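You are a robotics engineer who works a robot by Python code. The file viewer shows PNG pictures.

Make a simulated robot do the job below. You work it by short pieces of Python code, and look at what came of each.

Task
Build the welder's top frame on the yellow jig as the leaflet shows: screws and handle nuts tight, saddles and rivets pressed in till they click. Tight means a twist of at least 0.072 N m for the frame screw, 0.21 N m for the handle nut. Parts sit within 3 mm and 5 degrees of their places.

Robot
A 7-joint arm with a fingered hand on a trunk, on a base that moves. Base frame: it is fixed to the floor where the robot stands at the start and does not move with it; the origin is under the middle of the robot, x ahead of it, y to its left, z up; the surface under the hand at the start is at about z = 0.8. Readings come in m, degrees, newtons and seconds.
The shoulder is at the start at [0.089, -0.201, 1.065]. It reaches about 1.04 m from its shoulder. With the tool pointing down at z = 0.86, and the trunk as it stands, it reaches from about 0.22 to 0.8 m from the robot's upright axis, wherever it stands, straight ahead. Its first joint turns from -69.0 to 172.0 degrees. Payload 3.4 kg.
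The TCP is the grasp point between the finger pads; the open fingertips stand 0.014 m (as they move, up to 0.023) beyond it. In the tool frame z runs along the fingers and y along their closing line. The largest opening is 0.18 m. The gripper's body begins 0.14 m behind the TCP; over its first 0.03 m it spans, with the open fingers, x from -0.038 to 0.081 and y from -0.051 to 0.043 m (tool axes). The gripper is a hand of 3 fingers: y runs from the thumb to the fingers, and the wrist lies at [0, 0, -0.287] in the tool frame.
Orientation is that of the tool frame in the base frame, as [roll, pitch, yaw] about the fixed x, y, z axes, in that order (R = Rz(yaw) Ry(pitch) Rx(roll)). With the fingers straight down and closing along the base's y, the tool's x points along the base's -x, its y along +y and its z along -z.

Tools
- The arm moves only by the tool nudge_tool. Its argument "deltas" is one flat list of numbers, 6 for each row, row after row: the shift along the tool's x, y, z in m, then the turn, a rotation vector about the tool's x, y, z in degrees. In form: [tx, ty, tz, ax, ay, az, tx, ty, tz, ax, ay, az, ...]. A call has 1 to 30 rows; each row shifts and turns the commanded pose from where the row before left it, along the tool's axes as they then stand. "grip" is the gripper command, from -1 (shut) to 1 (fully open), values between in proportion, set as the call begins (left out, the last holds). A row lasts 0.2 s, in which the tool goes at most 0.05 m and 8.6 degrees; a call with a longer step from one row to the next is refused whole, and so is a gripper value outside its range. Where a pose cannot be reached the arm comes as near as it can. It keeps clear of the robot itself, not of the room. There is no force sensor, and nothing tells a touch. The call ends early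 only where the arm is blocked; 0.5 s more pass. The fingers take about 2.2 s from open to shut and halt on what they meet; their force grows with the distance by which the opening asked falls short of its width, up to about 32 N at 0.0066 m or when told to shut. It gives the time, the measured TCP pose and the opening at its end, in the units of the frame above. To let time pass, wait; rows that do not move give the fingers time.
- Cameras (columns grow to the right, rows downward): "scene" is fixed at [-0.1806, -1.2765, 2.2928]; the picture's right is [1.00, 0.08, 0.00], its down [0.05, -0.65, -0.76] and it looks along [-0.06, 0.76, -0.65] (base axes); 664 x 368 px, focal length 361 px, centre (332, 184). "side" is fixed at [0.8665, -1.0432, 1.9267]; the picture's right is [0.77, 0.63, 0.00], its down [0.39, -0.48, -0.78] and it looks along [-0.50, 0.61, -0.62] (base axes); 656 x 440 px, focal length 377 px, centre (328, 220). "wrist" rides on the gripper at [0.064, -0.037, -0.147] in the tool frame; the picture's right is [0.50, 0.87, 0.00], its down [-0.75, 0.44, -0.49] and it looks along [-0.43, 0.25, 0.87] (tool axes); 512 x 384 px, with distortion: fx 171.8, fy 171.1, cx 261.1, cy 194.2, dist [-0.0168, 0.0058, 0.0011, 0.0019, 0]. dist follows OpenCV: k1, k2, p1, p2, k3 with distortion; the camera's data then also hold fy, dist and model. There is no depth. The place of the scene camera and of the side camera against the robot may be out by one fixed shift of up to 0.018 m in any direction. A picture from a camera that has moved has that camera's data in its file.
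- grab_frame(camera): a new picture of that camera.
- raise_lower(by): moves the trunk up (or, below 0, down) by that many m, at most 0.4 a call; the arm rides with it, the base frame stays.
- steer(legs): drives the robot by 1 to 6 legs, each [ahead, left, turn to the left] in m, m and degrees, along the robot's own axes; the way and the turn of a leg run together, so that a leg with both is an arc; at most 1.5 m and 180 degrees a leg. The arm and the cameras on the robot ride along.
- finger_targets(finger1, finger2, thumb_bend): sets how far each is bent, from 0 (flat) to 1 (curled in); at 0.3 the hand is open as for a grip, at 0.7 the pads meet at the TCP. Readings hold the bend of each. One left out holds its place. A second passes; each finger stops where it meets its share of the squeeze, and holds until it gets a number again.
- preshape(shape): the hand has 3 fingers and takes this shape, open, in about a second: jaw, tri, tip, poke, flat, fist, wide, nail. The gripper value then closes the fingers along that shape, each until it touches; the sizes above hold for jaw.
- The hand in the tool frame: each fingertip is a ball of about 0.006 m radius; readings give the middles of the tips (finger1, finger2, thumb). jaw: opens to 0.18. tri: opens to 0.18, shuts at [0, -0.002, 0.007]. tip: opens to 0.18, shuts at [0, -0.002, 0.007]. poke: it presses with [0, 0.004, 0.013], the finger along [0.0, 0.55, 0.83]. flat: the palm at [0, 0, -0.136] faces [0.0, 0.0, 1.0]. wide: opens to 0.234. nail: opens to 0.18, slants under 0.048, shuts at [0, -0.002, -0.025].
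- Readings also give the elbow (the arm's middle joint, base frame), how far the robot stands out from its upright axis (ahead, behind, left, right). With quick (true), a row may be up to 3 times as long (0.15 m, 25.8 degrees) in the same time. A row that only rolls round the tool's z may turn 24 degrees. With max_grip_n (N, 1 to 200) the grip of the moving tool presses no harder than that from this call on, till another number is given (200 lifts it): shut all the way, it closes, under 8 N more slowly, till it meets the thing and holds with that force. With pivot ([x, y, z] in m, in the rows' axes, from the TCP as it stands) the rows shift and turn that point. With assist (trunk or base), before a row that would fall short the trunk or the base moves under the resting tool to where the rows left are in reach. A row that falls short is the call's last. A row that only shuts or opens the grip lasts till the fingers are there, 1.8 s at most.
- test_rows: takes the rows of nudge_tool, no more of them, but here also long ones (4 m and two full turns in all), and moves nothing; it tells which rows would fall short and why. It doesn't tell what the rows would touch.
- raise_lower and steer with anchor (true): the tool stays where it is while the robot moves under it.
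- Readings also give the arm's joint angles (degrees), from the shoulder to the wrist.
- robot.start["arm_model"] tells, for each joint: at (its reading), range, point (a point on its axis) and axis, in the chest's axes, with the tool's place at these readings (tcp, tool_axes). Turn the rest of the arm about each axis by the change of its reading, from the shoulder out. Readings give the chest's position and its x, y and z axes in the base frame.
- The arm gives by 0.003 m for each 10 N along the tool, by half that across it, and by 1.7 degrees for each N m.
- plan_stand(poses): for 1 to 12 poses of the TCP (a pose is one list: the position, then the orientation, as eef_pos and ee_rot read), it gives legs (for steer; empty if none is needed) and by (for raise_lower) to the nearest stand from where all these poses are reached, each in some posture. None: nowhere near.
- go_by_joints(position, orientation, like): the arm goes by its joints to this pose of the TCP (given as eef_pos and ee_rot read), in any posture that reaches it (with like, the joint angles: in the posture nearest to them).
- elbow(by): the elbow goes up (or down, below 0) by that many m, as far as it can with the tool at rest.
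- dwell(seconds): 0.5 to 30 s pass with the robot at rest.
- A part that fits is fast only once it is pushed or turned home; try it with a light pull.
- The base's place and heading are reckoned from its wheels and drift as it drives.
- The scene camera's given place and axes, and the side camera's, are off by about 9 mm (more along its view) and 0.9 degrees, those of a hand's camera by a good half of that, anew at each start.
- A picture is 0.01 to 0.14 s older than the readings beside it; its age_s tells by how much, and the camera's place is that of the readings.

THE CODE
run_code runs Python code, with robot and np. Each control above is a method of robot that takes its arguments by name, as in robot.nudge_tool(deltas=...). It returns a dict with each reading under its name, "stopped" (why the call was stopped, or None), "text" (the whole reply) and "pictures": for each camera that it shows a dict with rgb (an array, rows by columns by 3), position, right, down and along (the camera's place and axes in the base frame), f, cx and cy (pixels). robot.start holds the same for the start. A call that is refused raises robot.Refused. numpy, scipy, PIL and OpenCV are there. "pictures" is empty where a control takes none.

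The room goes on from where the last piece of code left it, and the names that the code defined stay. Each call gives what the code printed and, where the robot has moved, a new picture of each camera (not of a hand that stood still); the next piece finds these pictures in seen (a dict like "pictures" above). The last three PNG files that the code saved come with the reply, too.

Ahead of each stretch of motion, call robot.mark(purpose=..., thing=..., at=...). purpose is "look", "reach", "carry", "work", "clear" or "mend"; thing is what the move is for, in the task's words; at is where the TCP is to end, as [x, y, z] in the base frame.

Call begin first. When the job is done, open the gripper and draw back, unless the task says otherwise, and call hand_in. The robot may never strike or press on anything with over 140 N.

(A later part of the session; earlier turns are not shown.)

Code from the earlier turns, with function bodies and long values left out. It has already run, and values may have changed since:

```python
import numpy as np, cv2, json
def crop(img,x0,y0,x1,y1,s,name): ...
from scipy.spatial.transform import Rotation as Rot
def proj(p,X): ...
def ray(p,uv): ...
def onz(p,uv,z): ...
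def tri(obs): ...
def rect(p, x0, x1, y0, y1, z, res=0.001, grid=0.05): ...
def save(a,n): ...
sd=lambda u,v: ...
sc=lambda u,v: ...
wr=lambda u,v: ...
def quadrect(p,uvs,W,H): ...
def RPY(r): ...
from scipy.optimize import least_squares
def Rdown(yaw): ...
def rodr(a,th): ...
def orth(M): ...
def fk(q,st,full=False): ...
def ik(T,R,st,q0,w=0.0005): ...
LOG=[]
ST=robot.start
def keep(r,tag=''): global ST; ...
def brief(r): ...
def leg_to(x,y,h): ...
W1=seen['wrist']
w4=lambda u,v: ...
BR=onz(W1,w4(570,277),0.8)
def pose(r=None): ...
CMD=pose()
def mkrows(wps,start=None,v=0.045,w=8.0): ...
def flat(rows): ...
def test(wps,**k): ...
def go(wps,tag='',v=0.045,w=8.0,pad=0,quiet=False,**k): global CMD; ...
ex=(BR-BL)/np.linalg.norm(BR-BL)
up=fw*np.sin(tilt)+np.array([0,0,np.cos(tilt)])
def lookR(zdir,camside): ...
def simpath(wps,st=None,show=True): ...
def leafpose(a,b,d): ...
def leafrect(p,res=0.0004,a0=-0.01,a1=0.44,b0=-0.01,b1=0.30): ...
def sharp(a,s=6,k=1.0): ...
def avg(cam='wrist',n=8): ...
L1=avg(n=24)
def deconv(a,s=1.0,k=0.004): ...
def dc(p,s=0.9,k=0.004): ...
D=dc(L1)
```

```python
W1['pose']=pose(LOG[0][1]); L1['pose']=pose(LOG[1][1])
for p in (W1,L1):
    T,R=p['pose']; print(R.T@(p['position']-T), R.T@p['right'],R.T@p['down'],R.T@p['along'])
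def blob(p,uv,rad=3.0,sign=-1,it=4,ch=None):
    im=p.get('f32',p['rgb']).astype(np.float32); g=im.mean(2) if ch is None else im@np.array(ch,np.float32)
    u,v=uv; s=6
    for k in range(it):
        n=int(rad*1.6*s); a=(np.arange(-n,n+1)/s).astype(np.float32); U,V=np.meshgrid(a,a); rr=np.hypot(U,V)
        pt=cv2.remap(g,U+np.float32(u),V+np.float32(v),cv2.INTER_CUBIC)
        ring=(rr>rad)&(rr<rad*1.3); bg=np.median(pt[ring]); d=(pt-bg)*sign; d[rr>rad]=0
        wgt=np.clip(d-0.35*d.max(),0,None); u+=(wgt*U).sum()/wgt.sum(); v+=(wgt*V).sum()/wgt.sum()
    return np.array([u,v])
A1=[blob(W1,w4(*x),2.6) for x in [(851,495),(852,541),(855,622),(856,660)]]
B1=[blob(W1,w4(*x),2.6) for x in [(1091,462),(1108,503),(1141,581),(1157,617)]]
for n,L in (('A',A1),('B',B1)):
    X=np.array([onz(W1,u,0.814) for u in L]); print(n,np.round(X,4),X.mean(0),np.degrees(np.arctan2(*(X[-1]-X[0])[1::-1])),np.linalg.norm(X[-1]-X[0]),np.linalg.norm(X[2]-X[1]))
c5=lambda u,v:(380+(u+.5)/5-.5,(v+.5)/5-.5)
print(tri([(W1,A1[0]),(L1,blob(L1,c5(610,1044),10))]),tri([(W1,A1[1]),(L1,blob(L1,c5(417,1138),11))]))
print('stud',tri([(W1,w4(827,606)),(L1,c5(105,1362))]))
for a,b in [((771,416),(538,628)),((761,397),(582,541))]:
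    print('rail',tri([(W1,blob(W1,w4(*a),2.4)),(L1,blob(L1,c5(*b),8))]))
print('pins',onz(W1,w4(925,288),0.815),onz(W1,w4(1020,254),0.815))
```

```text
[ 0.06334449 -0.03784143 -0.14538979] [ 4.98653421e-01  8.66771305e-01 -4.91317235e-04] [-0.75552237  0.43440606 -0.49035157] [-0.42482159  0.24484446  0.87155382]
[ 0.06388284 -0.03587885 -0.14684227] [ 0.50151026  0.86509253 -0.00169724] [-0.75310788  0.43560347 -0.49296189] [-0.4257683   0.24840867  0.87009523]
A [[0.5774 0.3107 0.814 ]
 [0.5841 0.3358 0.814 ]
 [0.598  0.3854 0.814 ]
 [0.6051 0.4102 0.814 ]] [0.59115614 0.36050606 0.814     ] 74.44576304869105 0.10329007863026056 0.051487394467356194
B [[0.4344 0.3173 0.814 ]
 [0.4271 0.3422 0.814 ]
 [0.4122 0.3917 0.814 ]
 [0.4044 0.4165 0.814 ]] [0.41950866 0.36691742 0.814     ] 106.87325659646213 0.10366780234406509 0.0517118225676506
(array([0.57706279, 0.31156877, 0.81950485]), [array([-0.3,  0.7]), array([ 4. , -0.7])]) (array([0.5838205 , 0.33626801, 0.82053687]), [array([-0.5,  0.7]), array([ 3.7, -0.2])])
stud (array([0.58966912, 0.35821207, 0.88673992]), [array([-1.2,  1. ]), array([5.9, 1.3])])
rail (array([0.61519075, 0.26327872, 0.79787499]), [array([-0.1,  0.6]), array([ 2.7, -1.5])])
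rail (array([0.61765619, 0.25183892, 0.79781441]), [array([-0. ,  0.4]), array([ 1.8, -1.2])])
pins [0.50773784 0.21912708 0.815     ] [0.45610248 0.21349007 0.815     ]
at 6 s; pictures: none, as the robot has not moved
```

```python
def yawv(a): return np.array([np.cos(np.radians(a)),np.sin(np.radians(a)),0.])
RA=Rdown(254.4); TAp=np.array([0.591,0.361,0.915])-RA@np.array([0,-0.0075,0])
simpath([(TAp,RA)])
robot.mark(purpose='reach',thing='first cross block',at=[0.598,0.359,0.815])
r=go([(TAp,RA)],'preA',grip=-0.1)
def shot(n=10,cam='wrist'):
    p=avg(cam,n); p['pose']=pose(); p['cmd']=(CMD[0].copy(),CMD[1].copy()); p['rd']={k:v for k,v in ST.items() if k!='pictures'}; return p
PICS={'W1':W1,'L1':L1}
def snap(name,n=10):
    p=shot(n); PICS[name]=p; return p
p=snap('A0'); crop(dc(p)['rgb'],0,0,512,384,3,'a.png')
```

```text
[  44  115  -26  130 -123   69  115] 0.0
[  43  115  -25  127 -115   70  109] 0.0
[  43  114  -23  124 -107   71  103] 0.0
[  42  113  -20  121 -101   74   98] 0.0
[ 39 111 -17 118 -95  77  93] 0.0
[ 36 110 -13 115 -90  80  90] 0.0
[ 31 109  -9 112 -85  83  86] 0.0
[ 25 109  -5 108 -80  85  84] 0.0
[ 19 110  -1 105 -74  87  81] 0.0
[ 14 111   2 102 -69  88  78] 0.0
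[ 14 111   2 102 -69  88  78] 0.0
t 8.2 stop None pos [0.5833, 0.3643, 0.918] rot [-179.9, 0.0, -105.8] w 0.0802 q [14.7, 111.4, 2.1, 103.2, -68.8, 88.4, 79.2] base [-0.0563, 0.2967, 50.2]
  err mm [-0.5  1.3  3. ] deg [-0.03 -0.1  -0.2 ]
at 8 s; pictures: scene, wrist, side, a.png
```

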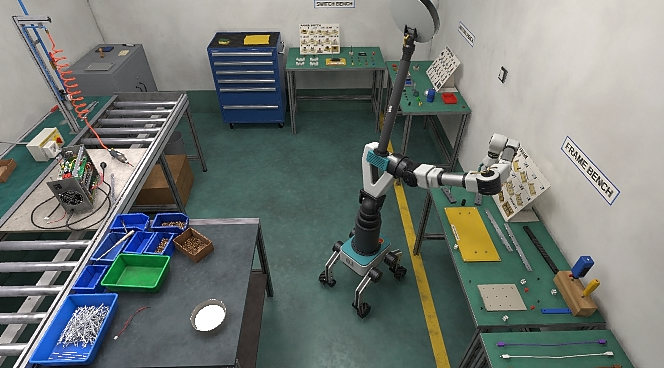

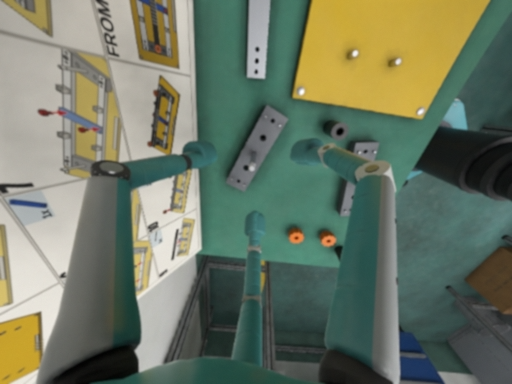

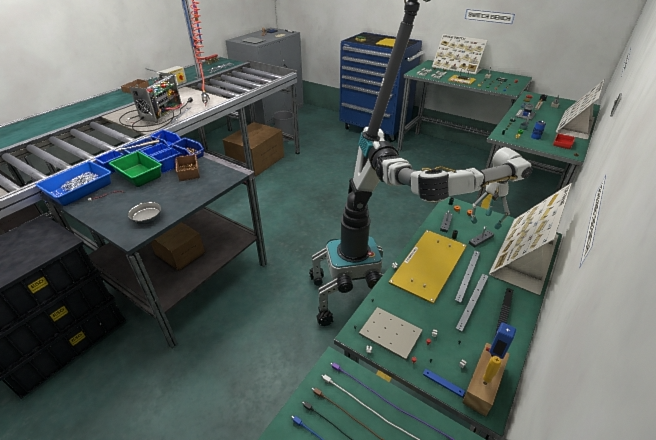

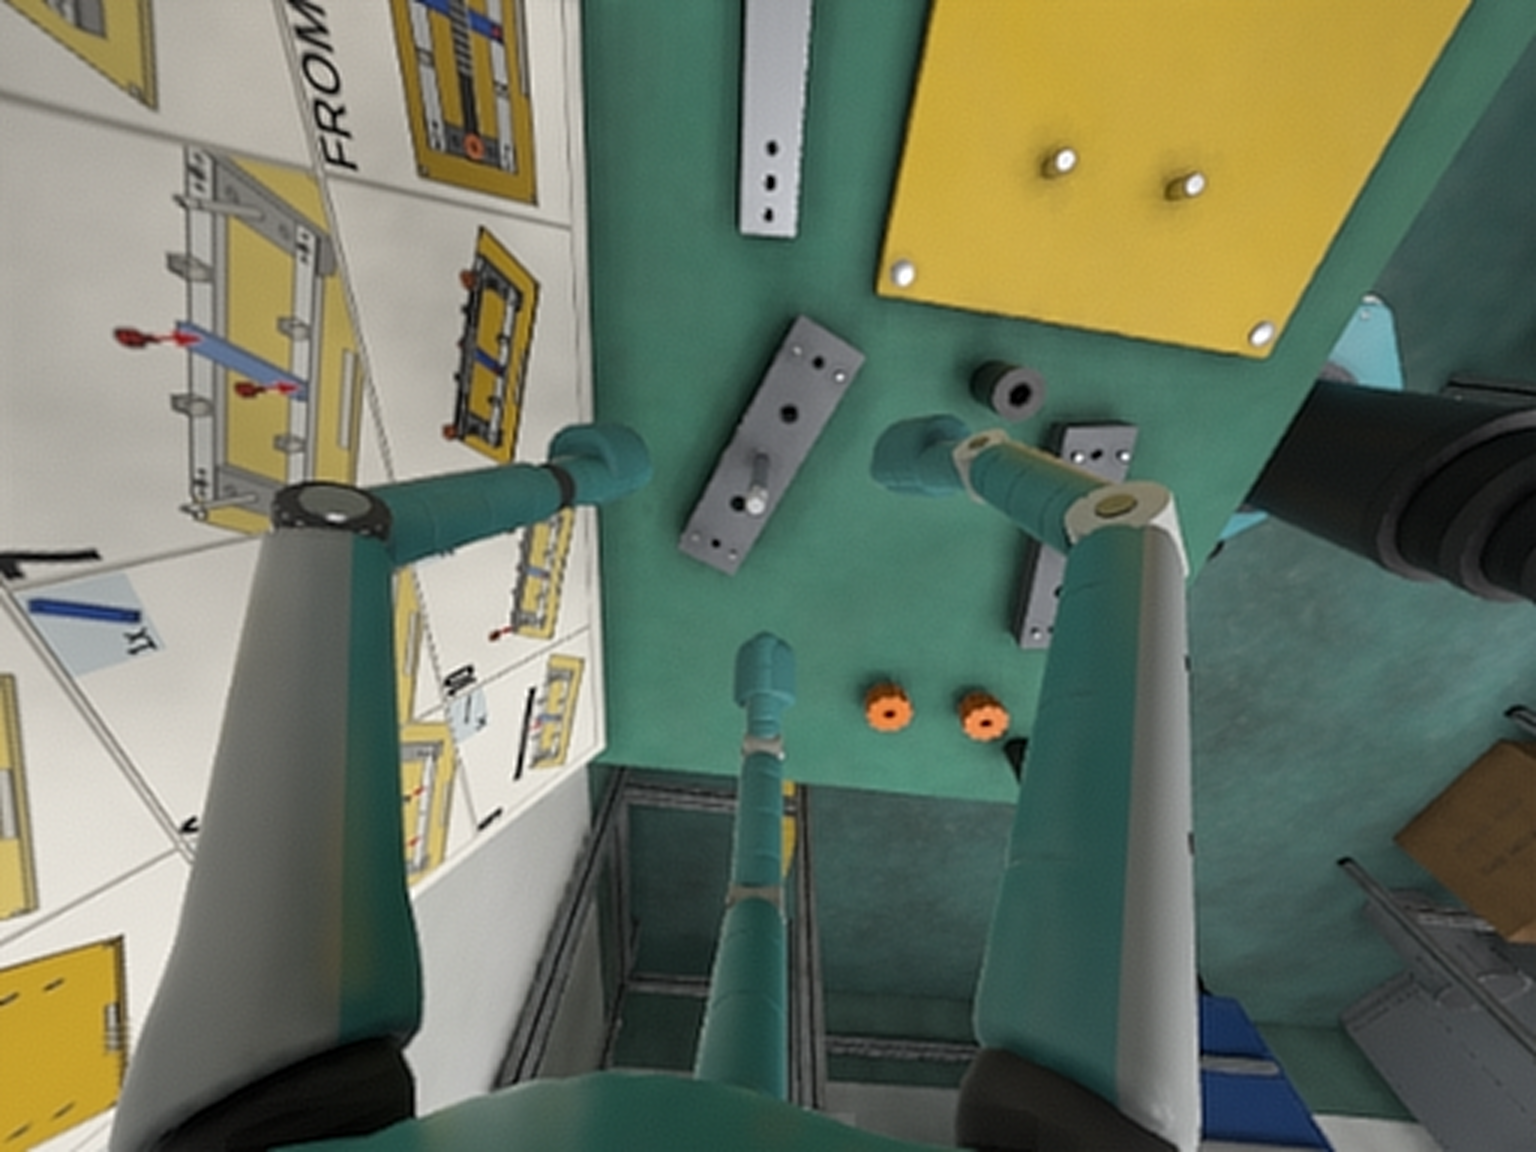

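```python
p=snap('A0',24); D=dc(p)
save(leafrect(D,0.00008,0.10,0.22,0.10,0.18),'a.png')
save(leafrect(D,0.0004),'b.png')
save(leafrect(W1,0.0004),'c.png')
```

```text
at 8 s; pictures: a.png, b.png, c.png
```

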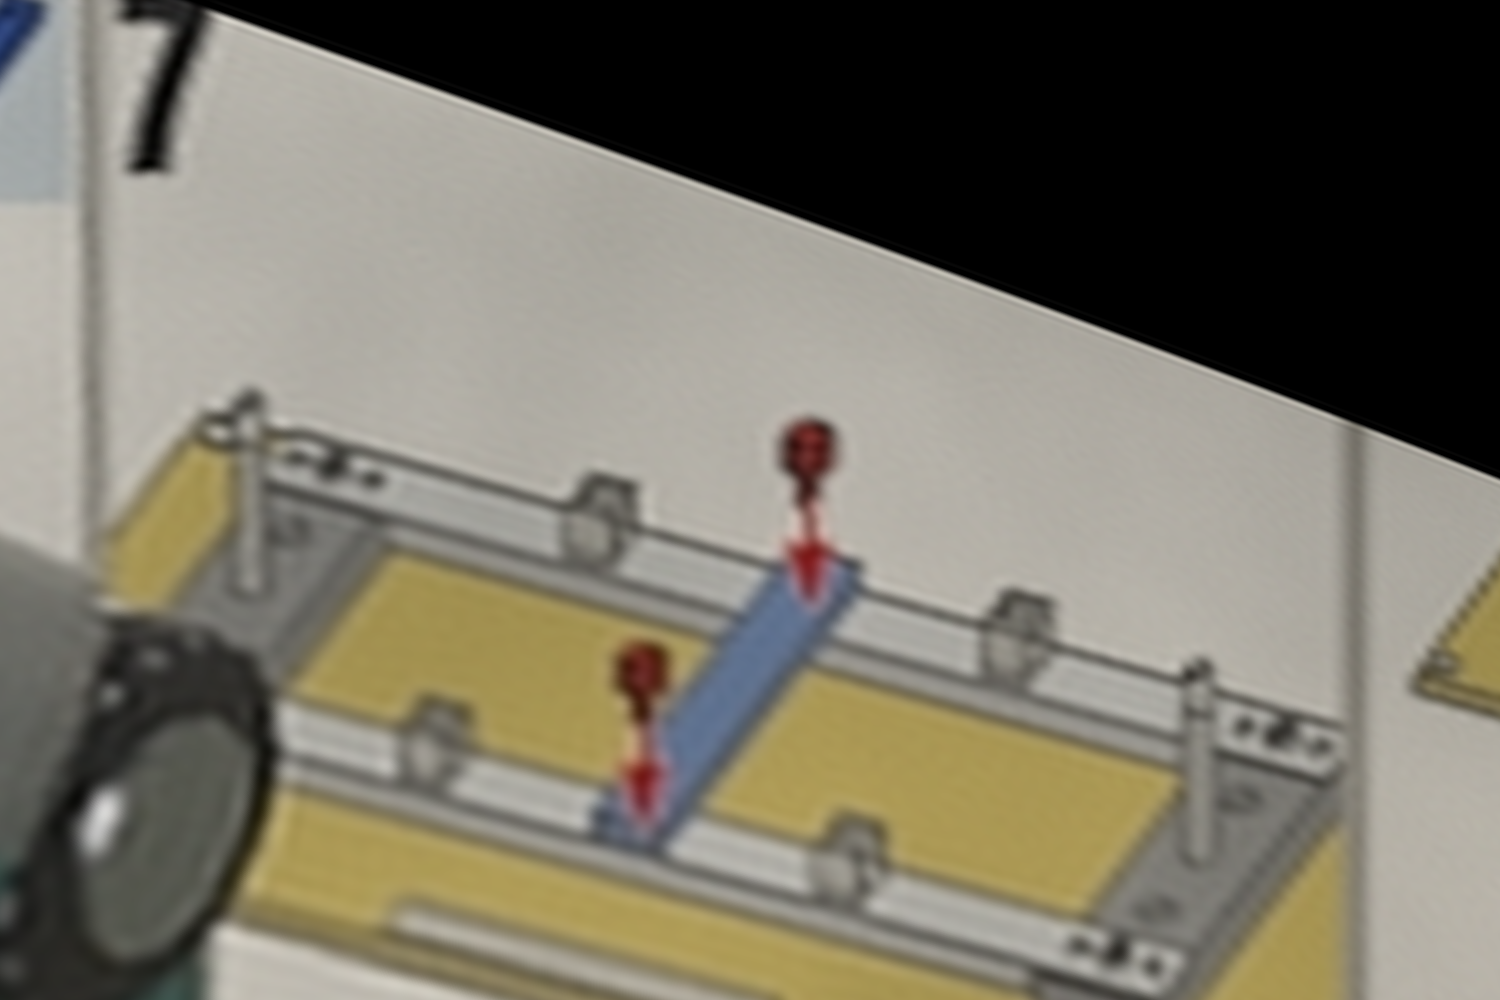

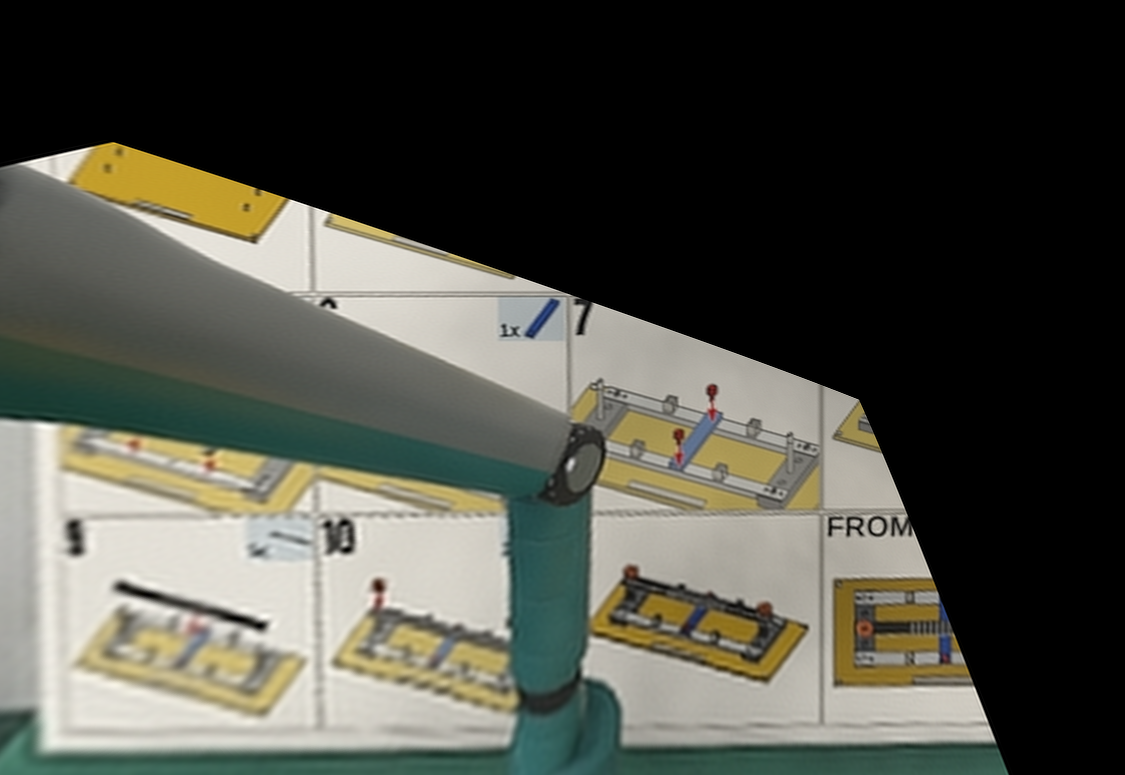

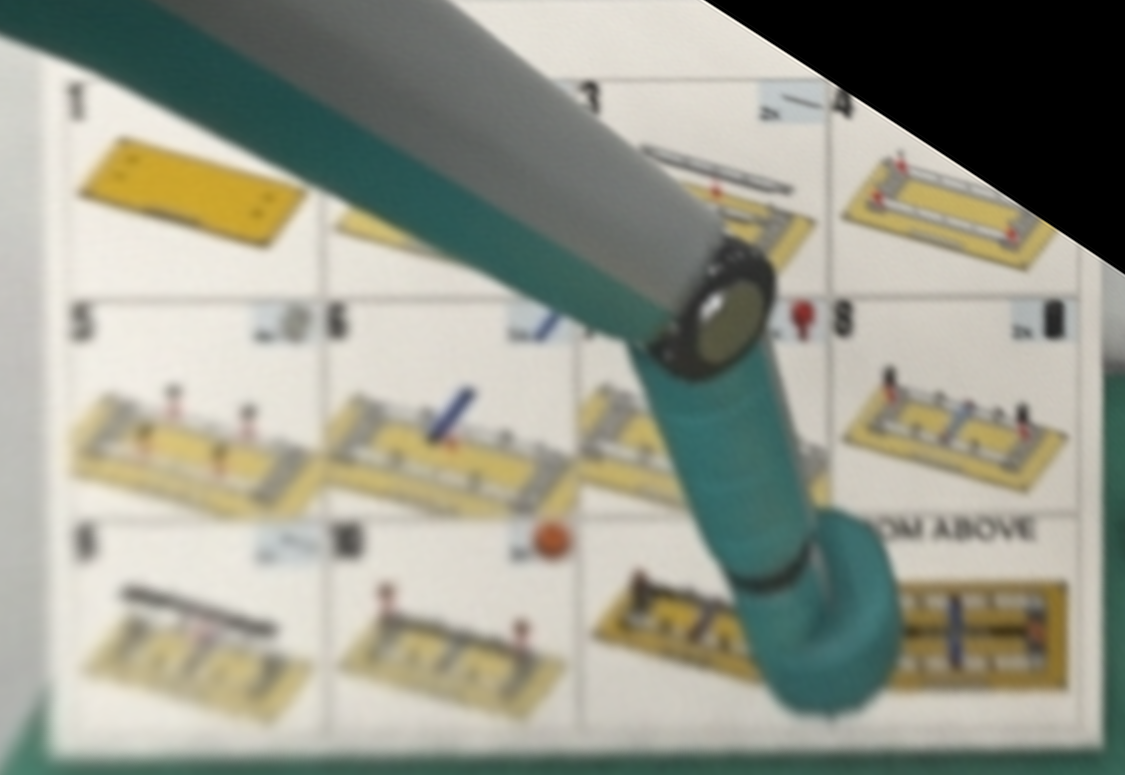

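```python
HE_R0=orth(np.array([[0.5,0.866,0],[-0.7543,0.4355,-0.4915],[-0.4256,0.2457,0.871]]).T); HE_t0=np.array([0.0638,-0.0368,-0.1467])
OBS={}  # (pic,point)->(uv,sigma)
def ob(pic,pt,uv,s=0.3): OBS[(pic,pt)]=(np.array(uv,float),s)
x3=lambda u,v:((u+.5)/3-.5,(v+.5)/3-.5)
A0=PICS['A0']
for i,u in enumerate(A1): ob('W1','A%d'%i,u)
for i,u in enumerate(B1): ob('W1','B%d'%i,u)
for i,u in enumerate([(818,362),(789,413),None,(716,543)]):
    if u: ob('A0','A%d'%i,blob(A0,x3(*u),3.6 if i!=1 else 4.5))
ob('A0','B0',blob(A0,x3(1097,454),3.2))
ob('L1','A0',blob(L1,c5(610,1044),10));ob('L1','A1',blob(L1,c5(417,1138),11))
for i,(a,b,c) in enumerate([((771,416),(538,628),(768,215)),((761,397),(582,541),(770,182)),((751,377),None,(772,148))]):
    ob('W1','R%d'%i,blob(W1,w4(*a),2.4)); ob('A0','R%d'%i,blob(A0,x3(*c),4))
    if b: ob('L1','R%d'%i,blob(L1,c5(*b),8))
ob('W1','Astud',blob(W1,w4(827,606),3,1),0.6);ob('L1','Astud',c5(105,1362),0.6);ob('A0','Astud',x3(757,503),0.6)
for n,a,c in [('N0',(1069,749),(889,714)),('N1',(1156,725),(985,723))]:
    ob('W1',n,blob(W1,w4(*a),2.6,ch=[1,0,0])); ob('A0',n,blob(A0,x3(*c),3.2,ch=[1,0,0]))
ob('W1','S0',blob(W1,w4(987,452),2.8),0.5); ob('A0','S0',blob(A0,x3(1019,394),5),0.5)
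for n,a,c in [('PLf',(925,288),(1065,159)),('PLn',(1020,254),(1194,183)),('JLf',(877,408),(903,273)),('JLn',(1162,313),(1262,333))]:
    ob('W1',n,blob(W1,w4(*a),3,1,ch=[0,0,1]),0.5); ob('A0',n,blob(A0,x3(*c),5,1,ch=[0,0,1]),0.5)
# leaflet features by correlation
def lX(c,r,res=0.0004): return BR-ex*(0.44-c*res)+up*(0.30-r*res)
G={k:cv2.cvtColor(leafrect(PICS[k]),cv2.COLOR_RGB2GRAY).astype(np.float32) for k in ('L1','A0','W1')}
def match(a,b,c,r,guess,h=26,s=14):
    t=a[r-h:r+h+1,c-h:c+h+1]; c2,r2=c+guess[0],r+guess[1]; im=b[r2-h-s:r2+h+s+1,c2-h-s:c2+h+s+1]
    m=cv2.matchTemplate(im,t,cv2.TM_CCOEFF_NORMED); j,i=np.unravel_index(m.argmax(),m.shape)
    if not(0<i<2*s and 0<j<2*s): return None
    di=(m[j,i-1]-m[j,i+1])/2/(m[j,i-1]+m[j,i+1]-2*m[j,i]); dj=(m[j-1,i]-m[j+1,i])/2/(m[j-1,i]+m[j+1,i]-2*m[j,i])
    return c2+i-s+di,r2+j-s+dj,m.max()
cands={'A0':[((712,380),(0,28)),((868,610),(-5,18)),((628,558),(4,14)),((368,580),(10,10)),((330,520),(9,14)),((535,292),(6,24)),((860,505),(-4,22)),((240,605),(12,12)),((232,200),(18,30))],
       'W1':[((885,355),(3,28)),((1022,392),(0,24)),((1052,290),(0,30)),((838,288),(4,30)),((1010,200),(2,32)),((897,130),(4,32)),((368,580),(18,18)),((508,612),(14,22)),((535,520),(14,20)),((1040,610),(-3,22)),((85,110),(40,38)),((1015,505),(-2,24))]}
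for k,L in cands.items():
    for (c,r_),g in L:
        m=match(G['L1'],G[k],c,r_,g)
        if m and m[2]>0.75:
            n='lf%d_%d'%(c,r_); ob('L1',n,proj(L1,lX(c,r_)),0.4); ob(k,n,proj(PICS[k],lX(m[0],m[1])),0.4)
        print(k,c,r_,m and np.round(m,2))
```

```text
A0 712 380 [712.95 403.55   0.96]
A0 868 610 [861.7  625.8    0.98]
A0 628 558 [630.17 574.7    1.  ]
A0 368 580 [378.96 595.09   0.99]
A0 330 520 [342.99 537.47   0.97]
A0 535 292 [542.17 318.84   0.95]
A0 860 505 [854.68 525.14   0.96]
A0 240 605 [252.88 618.02   0.99]
A0 232 200 [251.65 228.44   0.94]
W1 885 355 [889.79 383.11   0.97]
W1 1022 392 [1.02248e+03 4.19290e+02 9.70000e-01]
W1 1052 290 [1.05226e+03 3.19690e+02 9.80000e-01]
W1 838 288 [843.98 317.73   0.94]
W1 1010 200 [1.01004e+03 2.34200e+02 7.30000e-01]
W1 897 130 [900.87 168.15   0.92]
W1 368 580 [387.39 599.99   0.98]
W1 508 612 [521.94 630.78   0.95]
W1 535 520 [548.67 541.21   0.98]
W1 1040 610 [1.03898e+03 6.31690e+02 9.00000e-01]
W1 85 110 [123.1  148.86   1.  ]
W1 1015 505 [1.01578e+03 5.29330e+02 8.70000e-01]
at 8 s; pictures: none, as the robot has not moved
```

```python
from scipy.sparse import lil_matrix
KW={k:W1[k] for k in ('f','fy','cx','cy','dist')}
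def camof(T,R,he):
    Rc=R@HE_R0@Rot.from_rotvec(he[3:6]).as_matrix()
    return dict(KW,position=T+R@(HE_t0+he[:3]),right=Rc[:,0],down=Rc[:,1],along=Rc[:,2])
def toolfromcam(p):
    Rc=orth(np.array([p['right'],p['down'],p['along']]).T); R=Rc@HE_R0.T; return p['position']-R@HE_t0,R
def rd(p):
    T1,R1=p['pose']; T2,R2=toolfromcam(p)
    return (T1+T2)/2, orth(R1+R2)
HE=np.zeros(6); PTS={}; POSE={}; PRI={}; STAND={}; SCOR={}
EXTRA=[]
def bundle(sp=0.0006,sr=0.1,verbose=True):
    global HE
    cnt={}
    for (k,n) in OBS: cnt.setdefault(n,[]).append(k)
    names=[n for n in cnt if len(cnt[n])>=2 or n in PRI]; pics=sorted({k for (k,n) in OBS if n in names})
    stands=sorted({STAND.get(k,'A') for k in pics}-{'A'})
    base={k:rd(PICS[k]) for k in pics}
    for n in names:
        if n not in PTS:
            PTS[n]=np.array(PRI[n][0],float) if len(cnt[n])<2 else tri([(cam(k),OBS[(k,n)][0]) for k in cnt[n]])[0]
    ip={k:6+6*i for i,k in enumerate(pics)}; o=6+6*len(pics); isd={s:o+6*i for i,s in enumerate(stands)}; o+=6*len(stands); iq={n:o+3*i for i,n in enumerate(names)}
    x0=np.zeros(o+3*len(names)); x0[:6]=HE
    for s in stands: x0[isd[s]:isd[s]+6]=SCOR.get(s,np.zeros(6))
    for n in names: x0[iq[n]:iq[n]+3]=PTS[n]
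    by={k:[n for n in names if (k,n) in OBS] for k in pics}
    UV={k:np.array([OBS[(k,n)][0] for n in by[k]]) for k in pics}; SG={k:np.array([OBS[(k,n)][1] for n in by[k]])[:,None] for k in pics}
    IX={k:np.array([[iq[n],iq[n]+1,iq[n]+2] for n in by[k]]) for k in pics}
    def tp(x,k):
        T,R=base[k]; s=STAND.get(k,'A')
        if s!='A': T,R=apply_s(x[isd[s]:isd[s]+6],T,R)
        d=x[ip[k]:ip[k]+6]; return T+d[:3],Rot.from_rotvec(d[3:]).as_matrix()@R
    def f(x):
        out=[x[:3]/0.005,x[3:6]/np.radians(0.6)]
        for k in pics:
            d=x[ip[k]:ip[k]+6]; out+=[d[:3]/sp,d[3:]/np.radians(sr)]
            e=(proj(camof(*tp(x,k),x[:6]),x[IX[k]])-UV[k])/SG[k]
            n_=np.linalg.norm(e,axis=1,keepdims=True)+1e-9; out.append((e*np.sqrt(np.where(n_>2,(4*n_-4)/n_**2,1))).ravel())
        for s in stands: out.append(x[isd[s]:isd[s]+6]/np.array([.02,.02,.002,.002,.002,.03]))
        for n in names:
            if n in PRI: out.append((x[iq[n]:iq[n]+3]-PRI[n][0])/PRI[n][1])
        P_=lambda n:x[iq[n]:iq[n]+3]
        for g in EXTRA:
            try: out.append(np.atleast_1d(g(P_)))
            except KeyError: pass
        return np.concatenate(out)
    s=least_squares(f,x0,x_scale=0.001,max_nfev=30); x=s.x; HE=x[:6].copy()
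    for n in names: PTS[n]=x[iq[n]:iq[n]+3].copy()
    for k in pics: POSE[k]=tp(x,k)
    for s_ in stands: SCOR[s_]=x[isd[s_]:isd[s_]+6].copy()
    if verbose:
        cov=np.linalg.pinv(s.jac.T@s.jac); sd_=np.sqrt(np.diag(cov))
        print('HE mm',np.round(HE[:3]*1e3,2),'deg',np.round(np.degrees(HE[3:]),3),'+-',np.round(sd_[:3]*1e3,2),np.round(np.degrees(sd_[3:6]),2),'cost',round(s.cost,1),len(s.fun)-len(x))
        for s_ in stands: print('stand',s_,np.round(SCOR[s_][:3]*1e3,1),np.round(np.degrees(SCOR[s_][3:]),2))
        for k in pics[:] if verbose is True else [k for k in pics if k in verbose]:
            e=proj(cam(k),x[IX[k]])-UV[k]; d=x[ip[k]:ip[k]+6]
            print(k,'n',len(e),'rms %.2f'%np.sqrt((e**2).mean()),'d',np.round(d[:3]*1e3,1),np.round(np.degrees(d[3:]),2),[(n,np.round(q,1).tolist()) for n,q in zip(by[k],e) if np.abs(q).max()>0.9])
PIV=np.array([0.5,0.1,0.82])
def apply_s(s,T,R):
    Q=Rot.from_rotvec(s[3:]).as_matrix(); return Q@(T-PIV)+PIV+s[:3],Q@R
def cam(k):
    p=PICS[k]
    if k in POSE: T,R=POSE[k]
    else:
        T,R=rd(p); s=STAND.get(k,'A')
        if s in SCOR: T,R=apply_s(SCOR[s],T,R)
    c=camof(T,R,HE); c['rgb']=p['rgb']
    if 'f32' in p: c['f32']=p['f32']
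    return c
bundle()
def showpts(pre):
    for n in PTS:
        if n.startswith(pre): print(n,np.round(PTS[n]*1000,1))
showpts(('A','B','R','N','S','P','J'))
for k in PICS: 
    T,R=POSE[k]; print(k,'eef',np.round((PICS[k]['pose'][0]-T)*1e3,1),'cam',np.round((toolfromcam(PICS[k])[0]-T)*1e3,1))
```

```text
HE mm [ 1.56 10.95 -5.18] deg [ 0.112 -0.29   0.103] +- [3.65 1.68 1.08] [0.13 0.27 0.24] cost 9.4 46
A0 n 24 rms 0.07 d [-0.1 -0.3 -0. ] [-0.03  0.    0.02] []
L1 n 24 rms 0.09 d [-0.   0.3 -0.1] [-0.   -0.02 -0.02] []
W1 n 26 rms 0.21 d [ 0.1 -0.   0.1] [ 0.03 -0.01 -0.02] [('Astud', [-1.2, 0.5])]
A0 [569.7 315.7 817.7]
A1 [576.8 340.7 817.1]
A3 [598.6 416.  817.2]
B0 [426.2 322.9 817.9]
R0 [604.7 266.7 809.9]
R1 [606.5 255.9 810.7]
R2 [608.3 245.2 811. ]
Astud [583.8 365.3 879.8]
N0 [468.1 507.2 820.1]
N1 [404.4 499.2 820.4]
S0 [482.9 305.8 834.6]
PLf [499.1 224.  821.9]
PLn [447.5 218.8 822. ]
JLf [542.4 273.4 809.7]
JLn [376.3 255.9 809.4]
W1 eef [-0.7  0.3  0.6] cam [ 0.4 -0.2 -0.8]
L1 eef [ 0.5 -0.6  0.6] cam [-0.4 -0.  -0.3]
A0 eef [0.6 0.4 0.8] cam [-0.4  0.2 -0.8]
at 8 s; pictures: none, as the robot has not moved
```

```python
def toolcam(he=None): return camof(np.zeros(3),np.eye(3),HE if he is None else he)
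def view(p,x0,y0,x1,y1,s,name,marks=(),circ=(),lines=(),dec=True,gam=1.0):
    im=(dc(p) if dec else p)['rgb']
    if gam!=1: im=(255*(im/255.)**gam).astype(np.uint8)
    x0,y0,x1,y1=[int(v) for v in (max(x0,0),max(y0,0),x1,y1)]
    a=cv2.resize(im[y0:y1,x0:x1],None,fx=s,fy=s,interpolation=cv2.INTER_CUBIC)
    tf=lambda uv:tuple(int(round(t*16)) for t in ((uv[0]-x0+.5)*s-.5,(uv[1]-y0+.5)*s-.5))
    for uv,col in marks: cv2.circle(a,tf(uv),32,col,-1,cv2.LINE_AA,4)
    for uv,r_,col in circ: cv2.circle(a,tf(uv),int(r_*s*16),col,1,cv2.LINE_AA,4)
    for L,col in lines: cv2.polylines(a,[np.array([tf(u) for u in L],np.int32)],False,col,1,cv2.LINE_AA,4)
    if name: save(a,name)
    global VW; VW=lambda u,v,x0=x0,y0=y0,s=s:np.array([x0+(u+.5)/s-.5,y0+(v+.5)/s-.5])
    return a
def tipc(p,he,col):
    c=toolcam(he); return [(proj(c,t),0.006*171/np.linalg.norm(np.array(t)-c['position']),col) for t in p['rd']['fingertips']]
L1['rd']=LOG[1][1]; W1['rd']=LOG[0][1]
view(A0,160,120,360,260,6,'a.png',circ=tipc(A0,HE,(255,0,0))+tipc(A0,np.zeros(6),(255,255,0)),gam=0.8)
view(L1,160,120,360,260,6,'b.png',circ=tipc(L1,HE,(255,0,0))+tipc(L1,np.zeros(6),(255,255,0)),gam=0.8)
view(W1,100,90,400,290,4,'c.png',circ=tipc(W1,HE,(255,0,0))+tipc(W1,np.zeros(6),(255,255,0)),gam=0.8)
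```

```text
at 8 s; pictures: a.png, b.png, c.png
```

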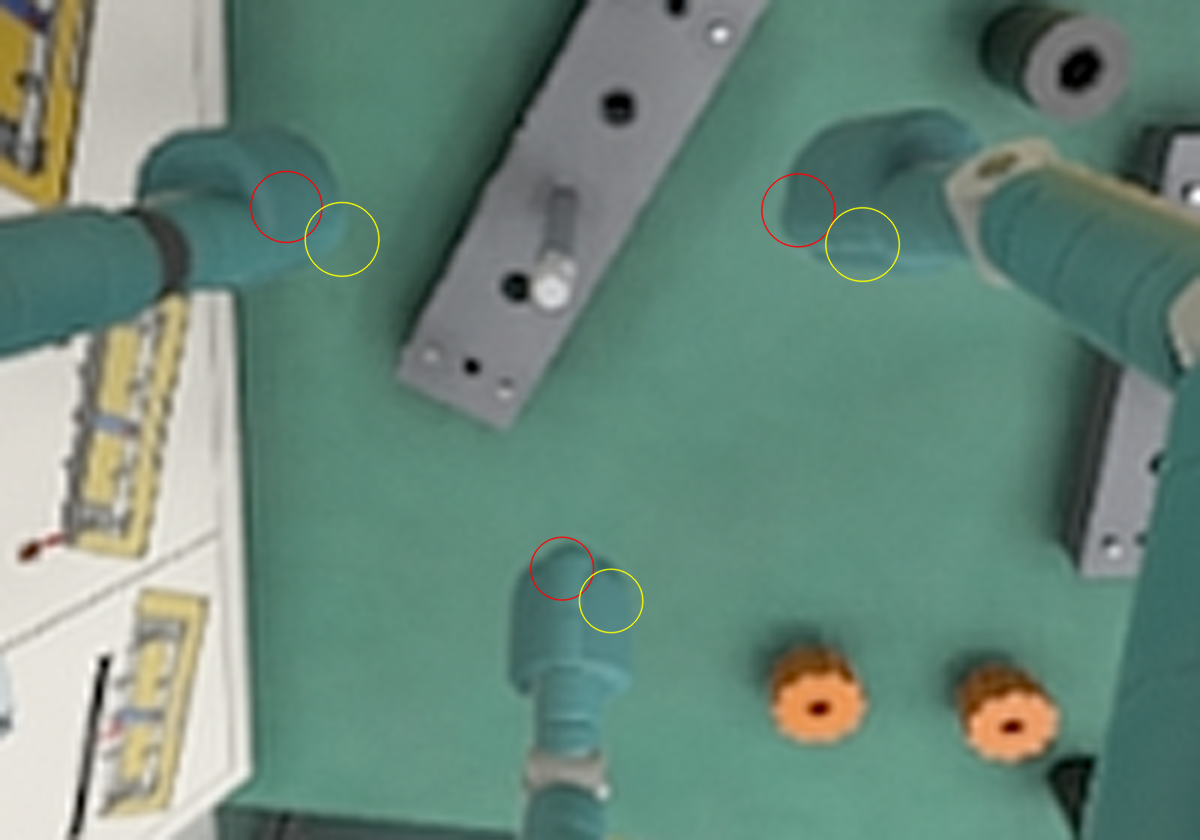

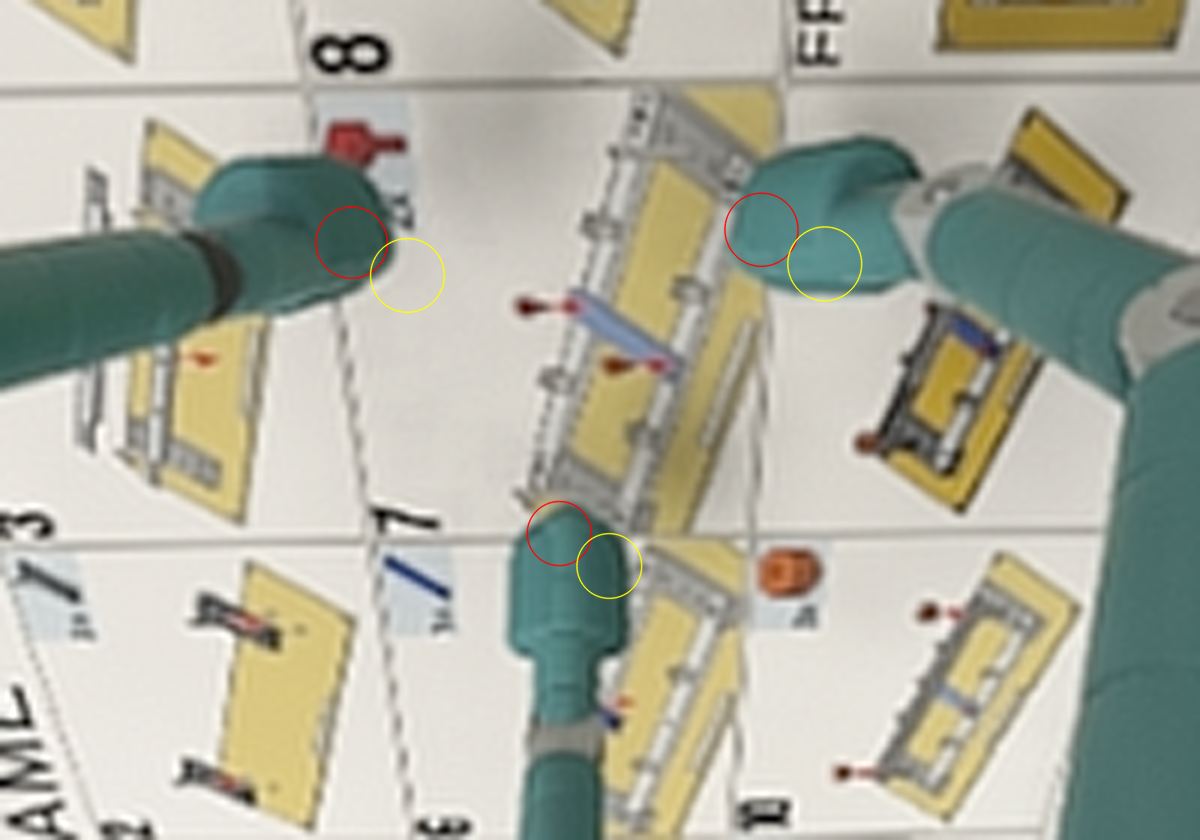

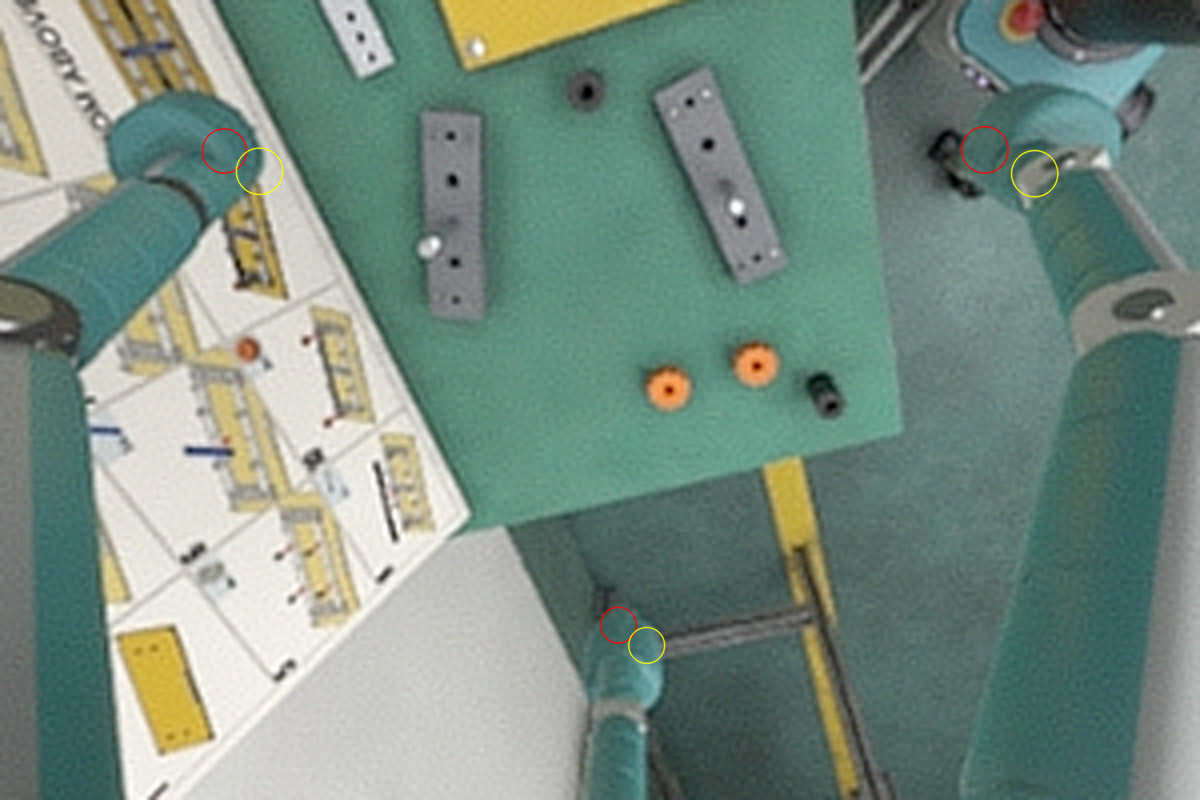

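```python
v6=lambda u,v:(160+(u+.5)/6-.5,120+(v+.5)/6-.5)
TIPOBS=[(np.array(A0['rd']['fingertips'][i]),np.array(v6(*u))) for i,u in enumerate([(823,216),(570,580),(304,216)])]
import inspect
_old=bundle
def bundle(sp=0.0006,sr=0.1,verbose=True):
    global HE
    cnt={}
    for (k,n) in OBS: cnt.setdefault(n,[]).append(k)
    names=[n for n in cnt if len(cnt[n])>=2 or n in PRI]; pics=[k for k in PICS if any((k,n) in OBS for n in names)]
    stands=sorted({STAND.get(k,'A') for k in pics}-{'A'})
    base={k:rd(PICS[k]) for k in pics}
    for n in names:
        if n not in PTS:
            PTS[n]=np.array(PRI[n][0],float) if len(cnt[n])<2 else tri([(cam(k),OBS[(k,n)][0]) for k in cnt[n]])[0]
    ip={k:6+6*i for i,k in enumerate(pics)}; o=6+6*len(pics); isd={s:o+6*i for i,s in enumerate(stands)}; o+=6*len(stands); iq={n:o+3*i for i,n in enumerate(names)}
    x0=np.zeros(o+3*len(names)); x0[:6]=HE
    for s in stands: x0[isd[s]:isd[s]+6]=SCOR.get(s,np.zeros(6))
    for n in names: x0[iq[n]:iq[n]+3]=PTS[n]
    for k in pics: x0[ip[k]:ip[k]+6]=DEV.get(k,np.zeros(6))
    by={k:[n for n in names if (k,n) in OBS] for k in pics}
    UV={k:np.array([OBS[(k,n)][0] for n in by[k]]) for k in pics}; SG={k:np.array([OBS[(k,n)][1] for n in by[k]])[:,None] for k in pics}
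    IX={k:np.array([[iq[n],iq[n]+1,iq[n]+2] for n in by[k]]) for k in pics}
    def tp(x,k):
        T,R=base[k]; s=STAND.get(k,'A')
        if s!='A': T,R=apply_s(x[isd[s]:isd[s]+6],T,R)
        d=x[ip[k]:ip[k]+6]; return T+d[:3],Rot.from_rotvec(d[3:]).as_matrix()@R
    blocks=[]
    blocks.append((lambda x:np.r_[x[:3]/0.006,x[3:6]/np.radians(0.6),np.concatenate([(proj(toolcam(x[:6]),t)-u)/1.5 for t,u in TIPOBS])],list(range(6))))
    def picblock(k):
        def g(x):
            d=x[ip[k]:ip[k]+6]; e=(proj(camof(*tp(x,k),x[:6]),x[IX[k]])-UV[k])/SG[k]
            n_=np.linalg.norm(e,axis=1,keepdims=True)+1e-9; w_=PICS[k].get('loose',1)
            return np.r_[d[:3]/sp/w_,d[3:]/np.radians(sr)/w_,(e*np.sqrt(np.where(n_>2,(4*n_-4)/n_**2,1))).ravel()]
        s=STAND.get(k,'A')
        return g,list(range(6))+list(range(ip[k],ip[k]+6))+(list(range(isd[s],isd[s]+6)) if s!='A' else [])+IX[k].ravel().tolist()
    blocks+=[picblock(k) for k in pics]
    for s in stands: blocks.append((lambda x,s=s:x[isd[s]:isd[s]+6]/np.array([.02,.02,.002,.002,.002,.03]),list(range(isd[s],isd[s]+6))))
    for n in names:
        if n in PRI: blocks.append((lambda x,n=n:(x[iq[n]:iq[n]+3]-PRI[n][0])/PRI[n][1],[iq[n],iq[n]+1,iq[n]+2]))
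    for ns,g in EXTRA:
        if all(n in iq for n in ns): blocks.append((lambda x,ns=ns,g=g:np.atleast_1d(g(*[x[iq[n]:iq[n]+3] for n in ns])),[iq[n]+j for n in ns for j in range(3)]))
    x=x0.copy()
    for it in range(12):
        H=np.eye(len(x))*1e-3; gr=np.zeros(len(x)); cost=0; m=0
        for g,ix in blocks:
            r0=g(x); J=np.zeros((len(r0),len(ix)))
            for j,i in enumerate(ix):
                x[i]+=1e-6; J[:,j]=(g(x)-r0)/1e-6; x[i]-=1e-6
            H[np.ix_(ix,ix)]+=J.T@J; gr[ix]+=J.T@r0; cost+=r0@r0/2; m+=len(r0)
        dx=-np.linalg.solve(H,gr); x+=dx*(1 if it<6 else 0.5)
        if np.abs(dx).max()<2e-5: break
    HE=x[:6].copy(); sd_=np.sqrt(np.diag(np.linalg.inv(H)))
    for n in names: PTS[n]=x[iq[n]:iq[n]+3].copy(); PSD[n]=sd_[iq[n]:iq[n]+3]
    for k in pics: POSE[k]=tp(x,k); DEV[k]=x[ip[k]:ip[k]+6].copy()
    for s_ in stands: SCOR[s_]=x[isd[s_]:isd[s_]+6].copy()
    if verbose:
        print('HE mm',np.round(HE[:3]*1e3,2),'deg',np.round(np.degrees(HE[3:]),3),'+-',np.round(sd_[:3]*1e3,2),np.round(np.degrees(sd_[3:6]),2),'cost',round(cost,1),m-len(x))
        for s_ in stands: print('stand',s_,np.round(SCOR[s_][:3]*1e3,1),np.round(np.degrees(SCOR[s_][3:]),2))
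        for k in pics[:] if verbose is True else [k for k in pics if k in verbose]:
            e=proj(cam(k),x[IX[k]])-UV[k]; d=x[ip[k]:ip[k]+6]
            print(k,'n',len(e),'rms %.2f'%np.sqrt((e**2).mean()),'d',np.round(d[:3]*1e3,1),np.round(np.degrees(d[3:]),2),[(n,np.round(q,1).tolist()) for n,q in zip(by[k],e) if np.abs(q).max()>0.8])
DEV={};PSD={}
bundle(); showpts(('A','P','J','R'))
print(onz(cam('A0'),x3(606,752),0.803),onz(cam('W1'),w4(868,877),0.803))
```

```text
HE mm [ 2.09  9.32 -4.4 ] deg [ 0.085 -0.487 -0.047] +- [1.   0.81 0.92] [0.13 0.2  0.19] cost 11.7 52
W1 n 26 rms 0.21 d [0.1 0.2 0.1] [ 0.06  0.   -0.02] [('Astud', [-1.3, 0.5])]
L1 n 24 rms 0.09 d [ 0.1  0.5 -0.5] [ 0.01 -0.04 -0.02] []
A0 n 24 rms 0.08 d [-0.2 -0.7  0.4] [-0.05 -0.01  0.02] []
A0 [572.  314.5 818.3]
A1 [579.2 339.5 817.8]
A3 [600.9 414.7 817.6]
R0 [607.1 265.8 810.4]
R1 [608.9 255.  811.1]
R2 [610.7 244.3 811.5]
Astud [585.8 363.9 880.6]
PLf [501.7 223.  821.6]
PLn [450.1 217.8 821.4]
JLf [545.  272.4 809.8]
JLn [379.1 254.8 808.4]
[0.64942386 0.60782803 0.803     ] [0.65375951 0.60265162 0.803     ]
at 8 s; pictures: none, as the robot has not moved
```

```python
CMD=(POSE['A0'][0].copy(),POSE['A0'][1].copy())
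cA=(PTS['A0']+PTS['A3'])/2; d=PTS['A3']-PTS['A0']; yA=np.degrees(np.arctan2(d[1],d[0]))+180; print(cA,yA)
RA=Rdown(yA); TG=np.array([cA[0],cA[1],0.8195])-RA@np.array([0,-0.0072,0])
robot.mark(purpose='reach',thing='first cross block',at=TG.tolist())
go([(TG+[0,0,0.02],RA,0.04),(TG,RA,0.012)],'downA')
p=snap('A1'); view(p,130,60,390,290,4,'a.png',gam=0.8)
def grip(g,n=None,tag='grip'):
    k={} if n is None else {'max_grip_n':n}
    r=keep(robot.nudge_tool(deltas=[0]*6,grip=g,**k),tag); brief(r); print('  tips',r['fingertips'],'err',np.round((pose()[0]-CMD[0])*1e3,1)); return r
```

```text
[0.58646039 0.3646276  0.81794066] 253.94157465598823
t 9.6 stop None pos [0.5797, 0.3674, 0.8194] rot [-179.9, 0.0, -105.8] w 0.0806 q [9.2, 106.6, -2.1, 107.3, -76.3, 79.1, 82.4] base [-0.0563, 0.2967, 50.2]
  err mm [ 0.2  0.8 -0.1] deg [-0.03 -0.1   0.26]
at 10 s; pictures: scene, wrist, side, a.png
```

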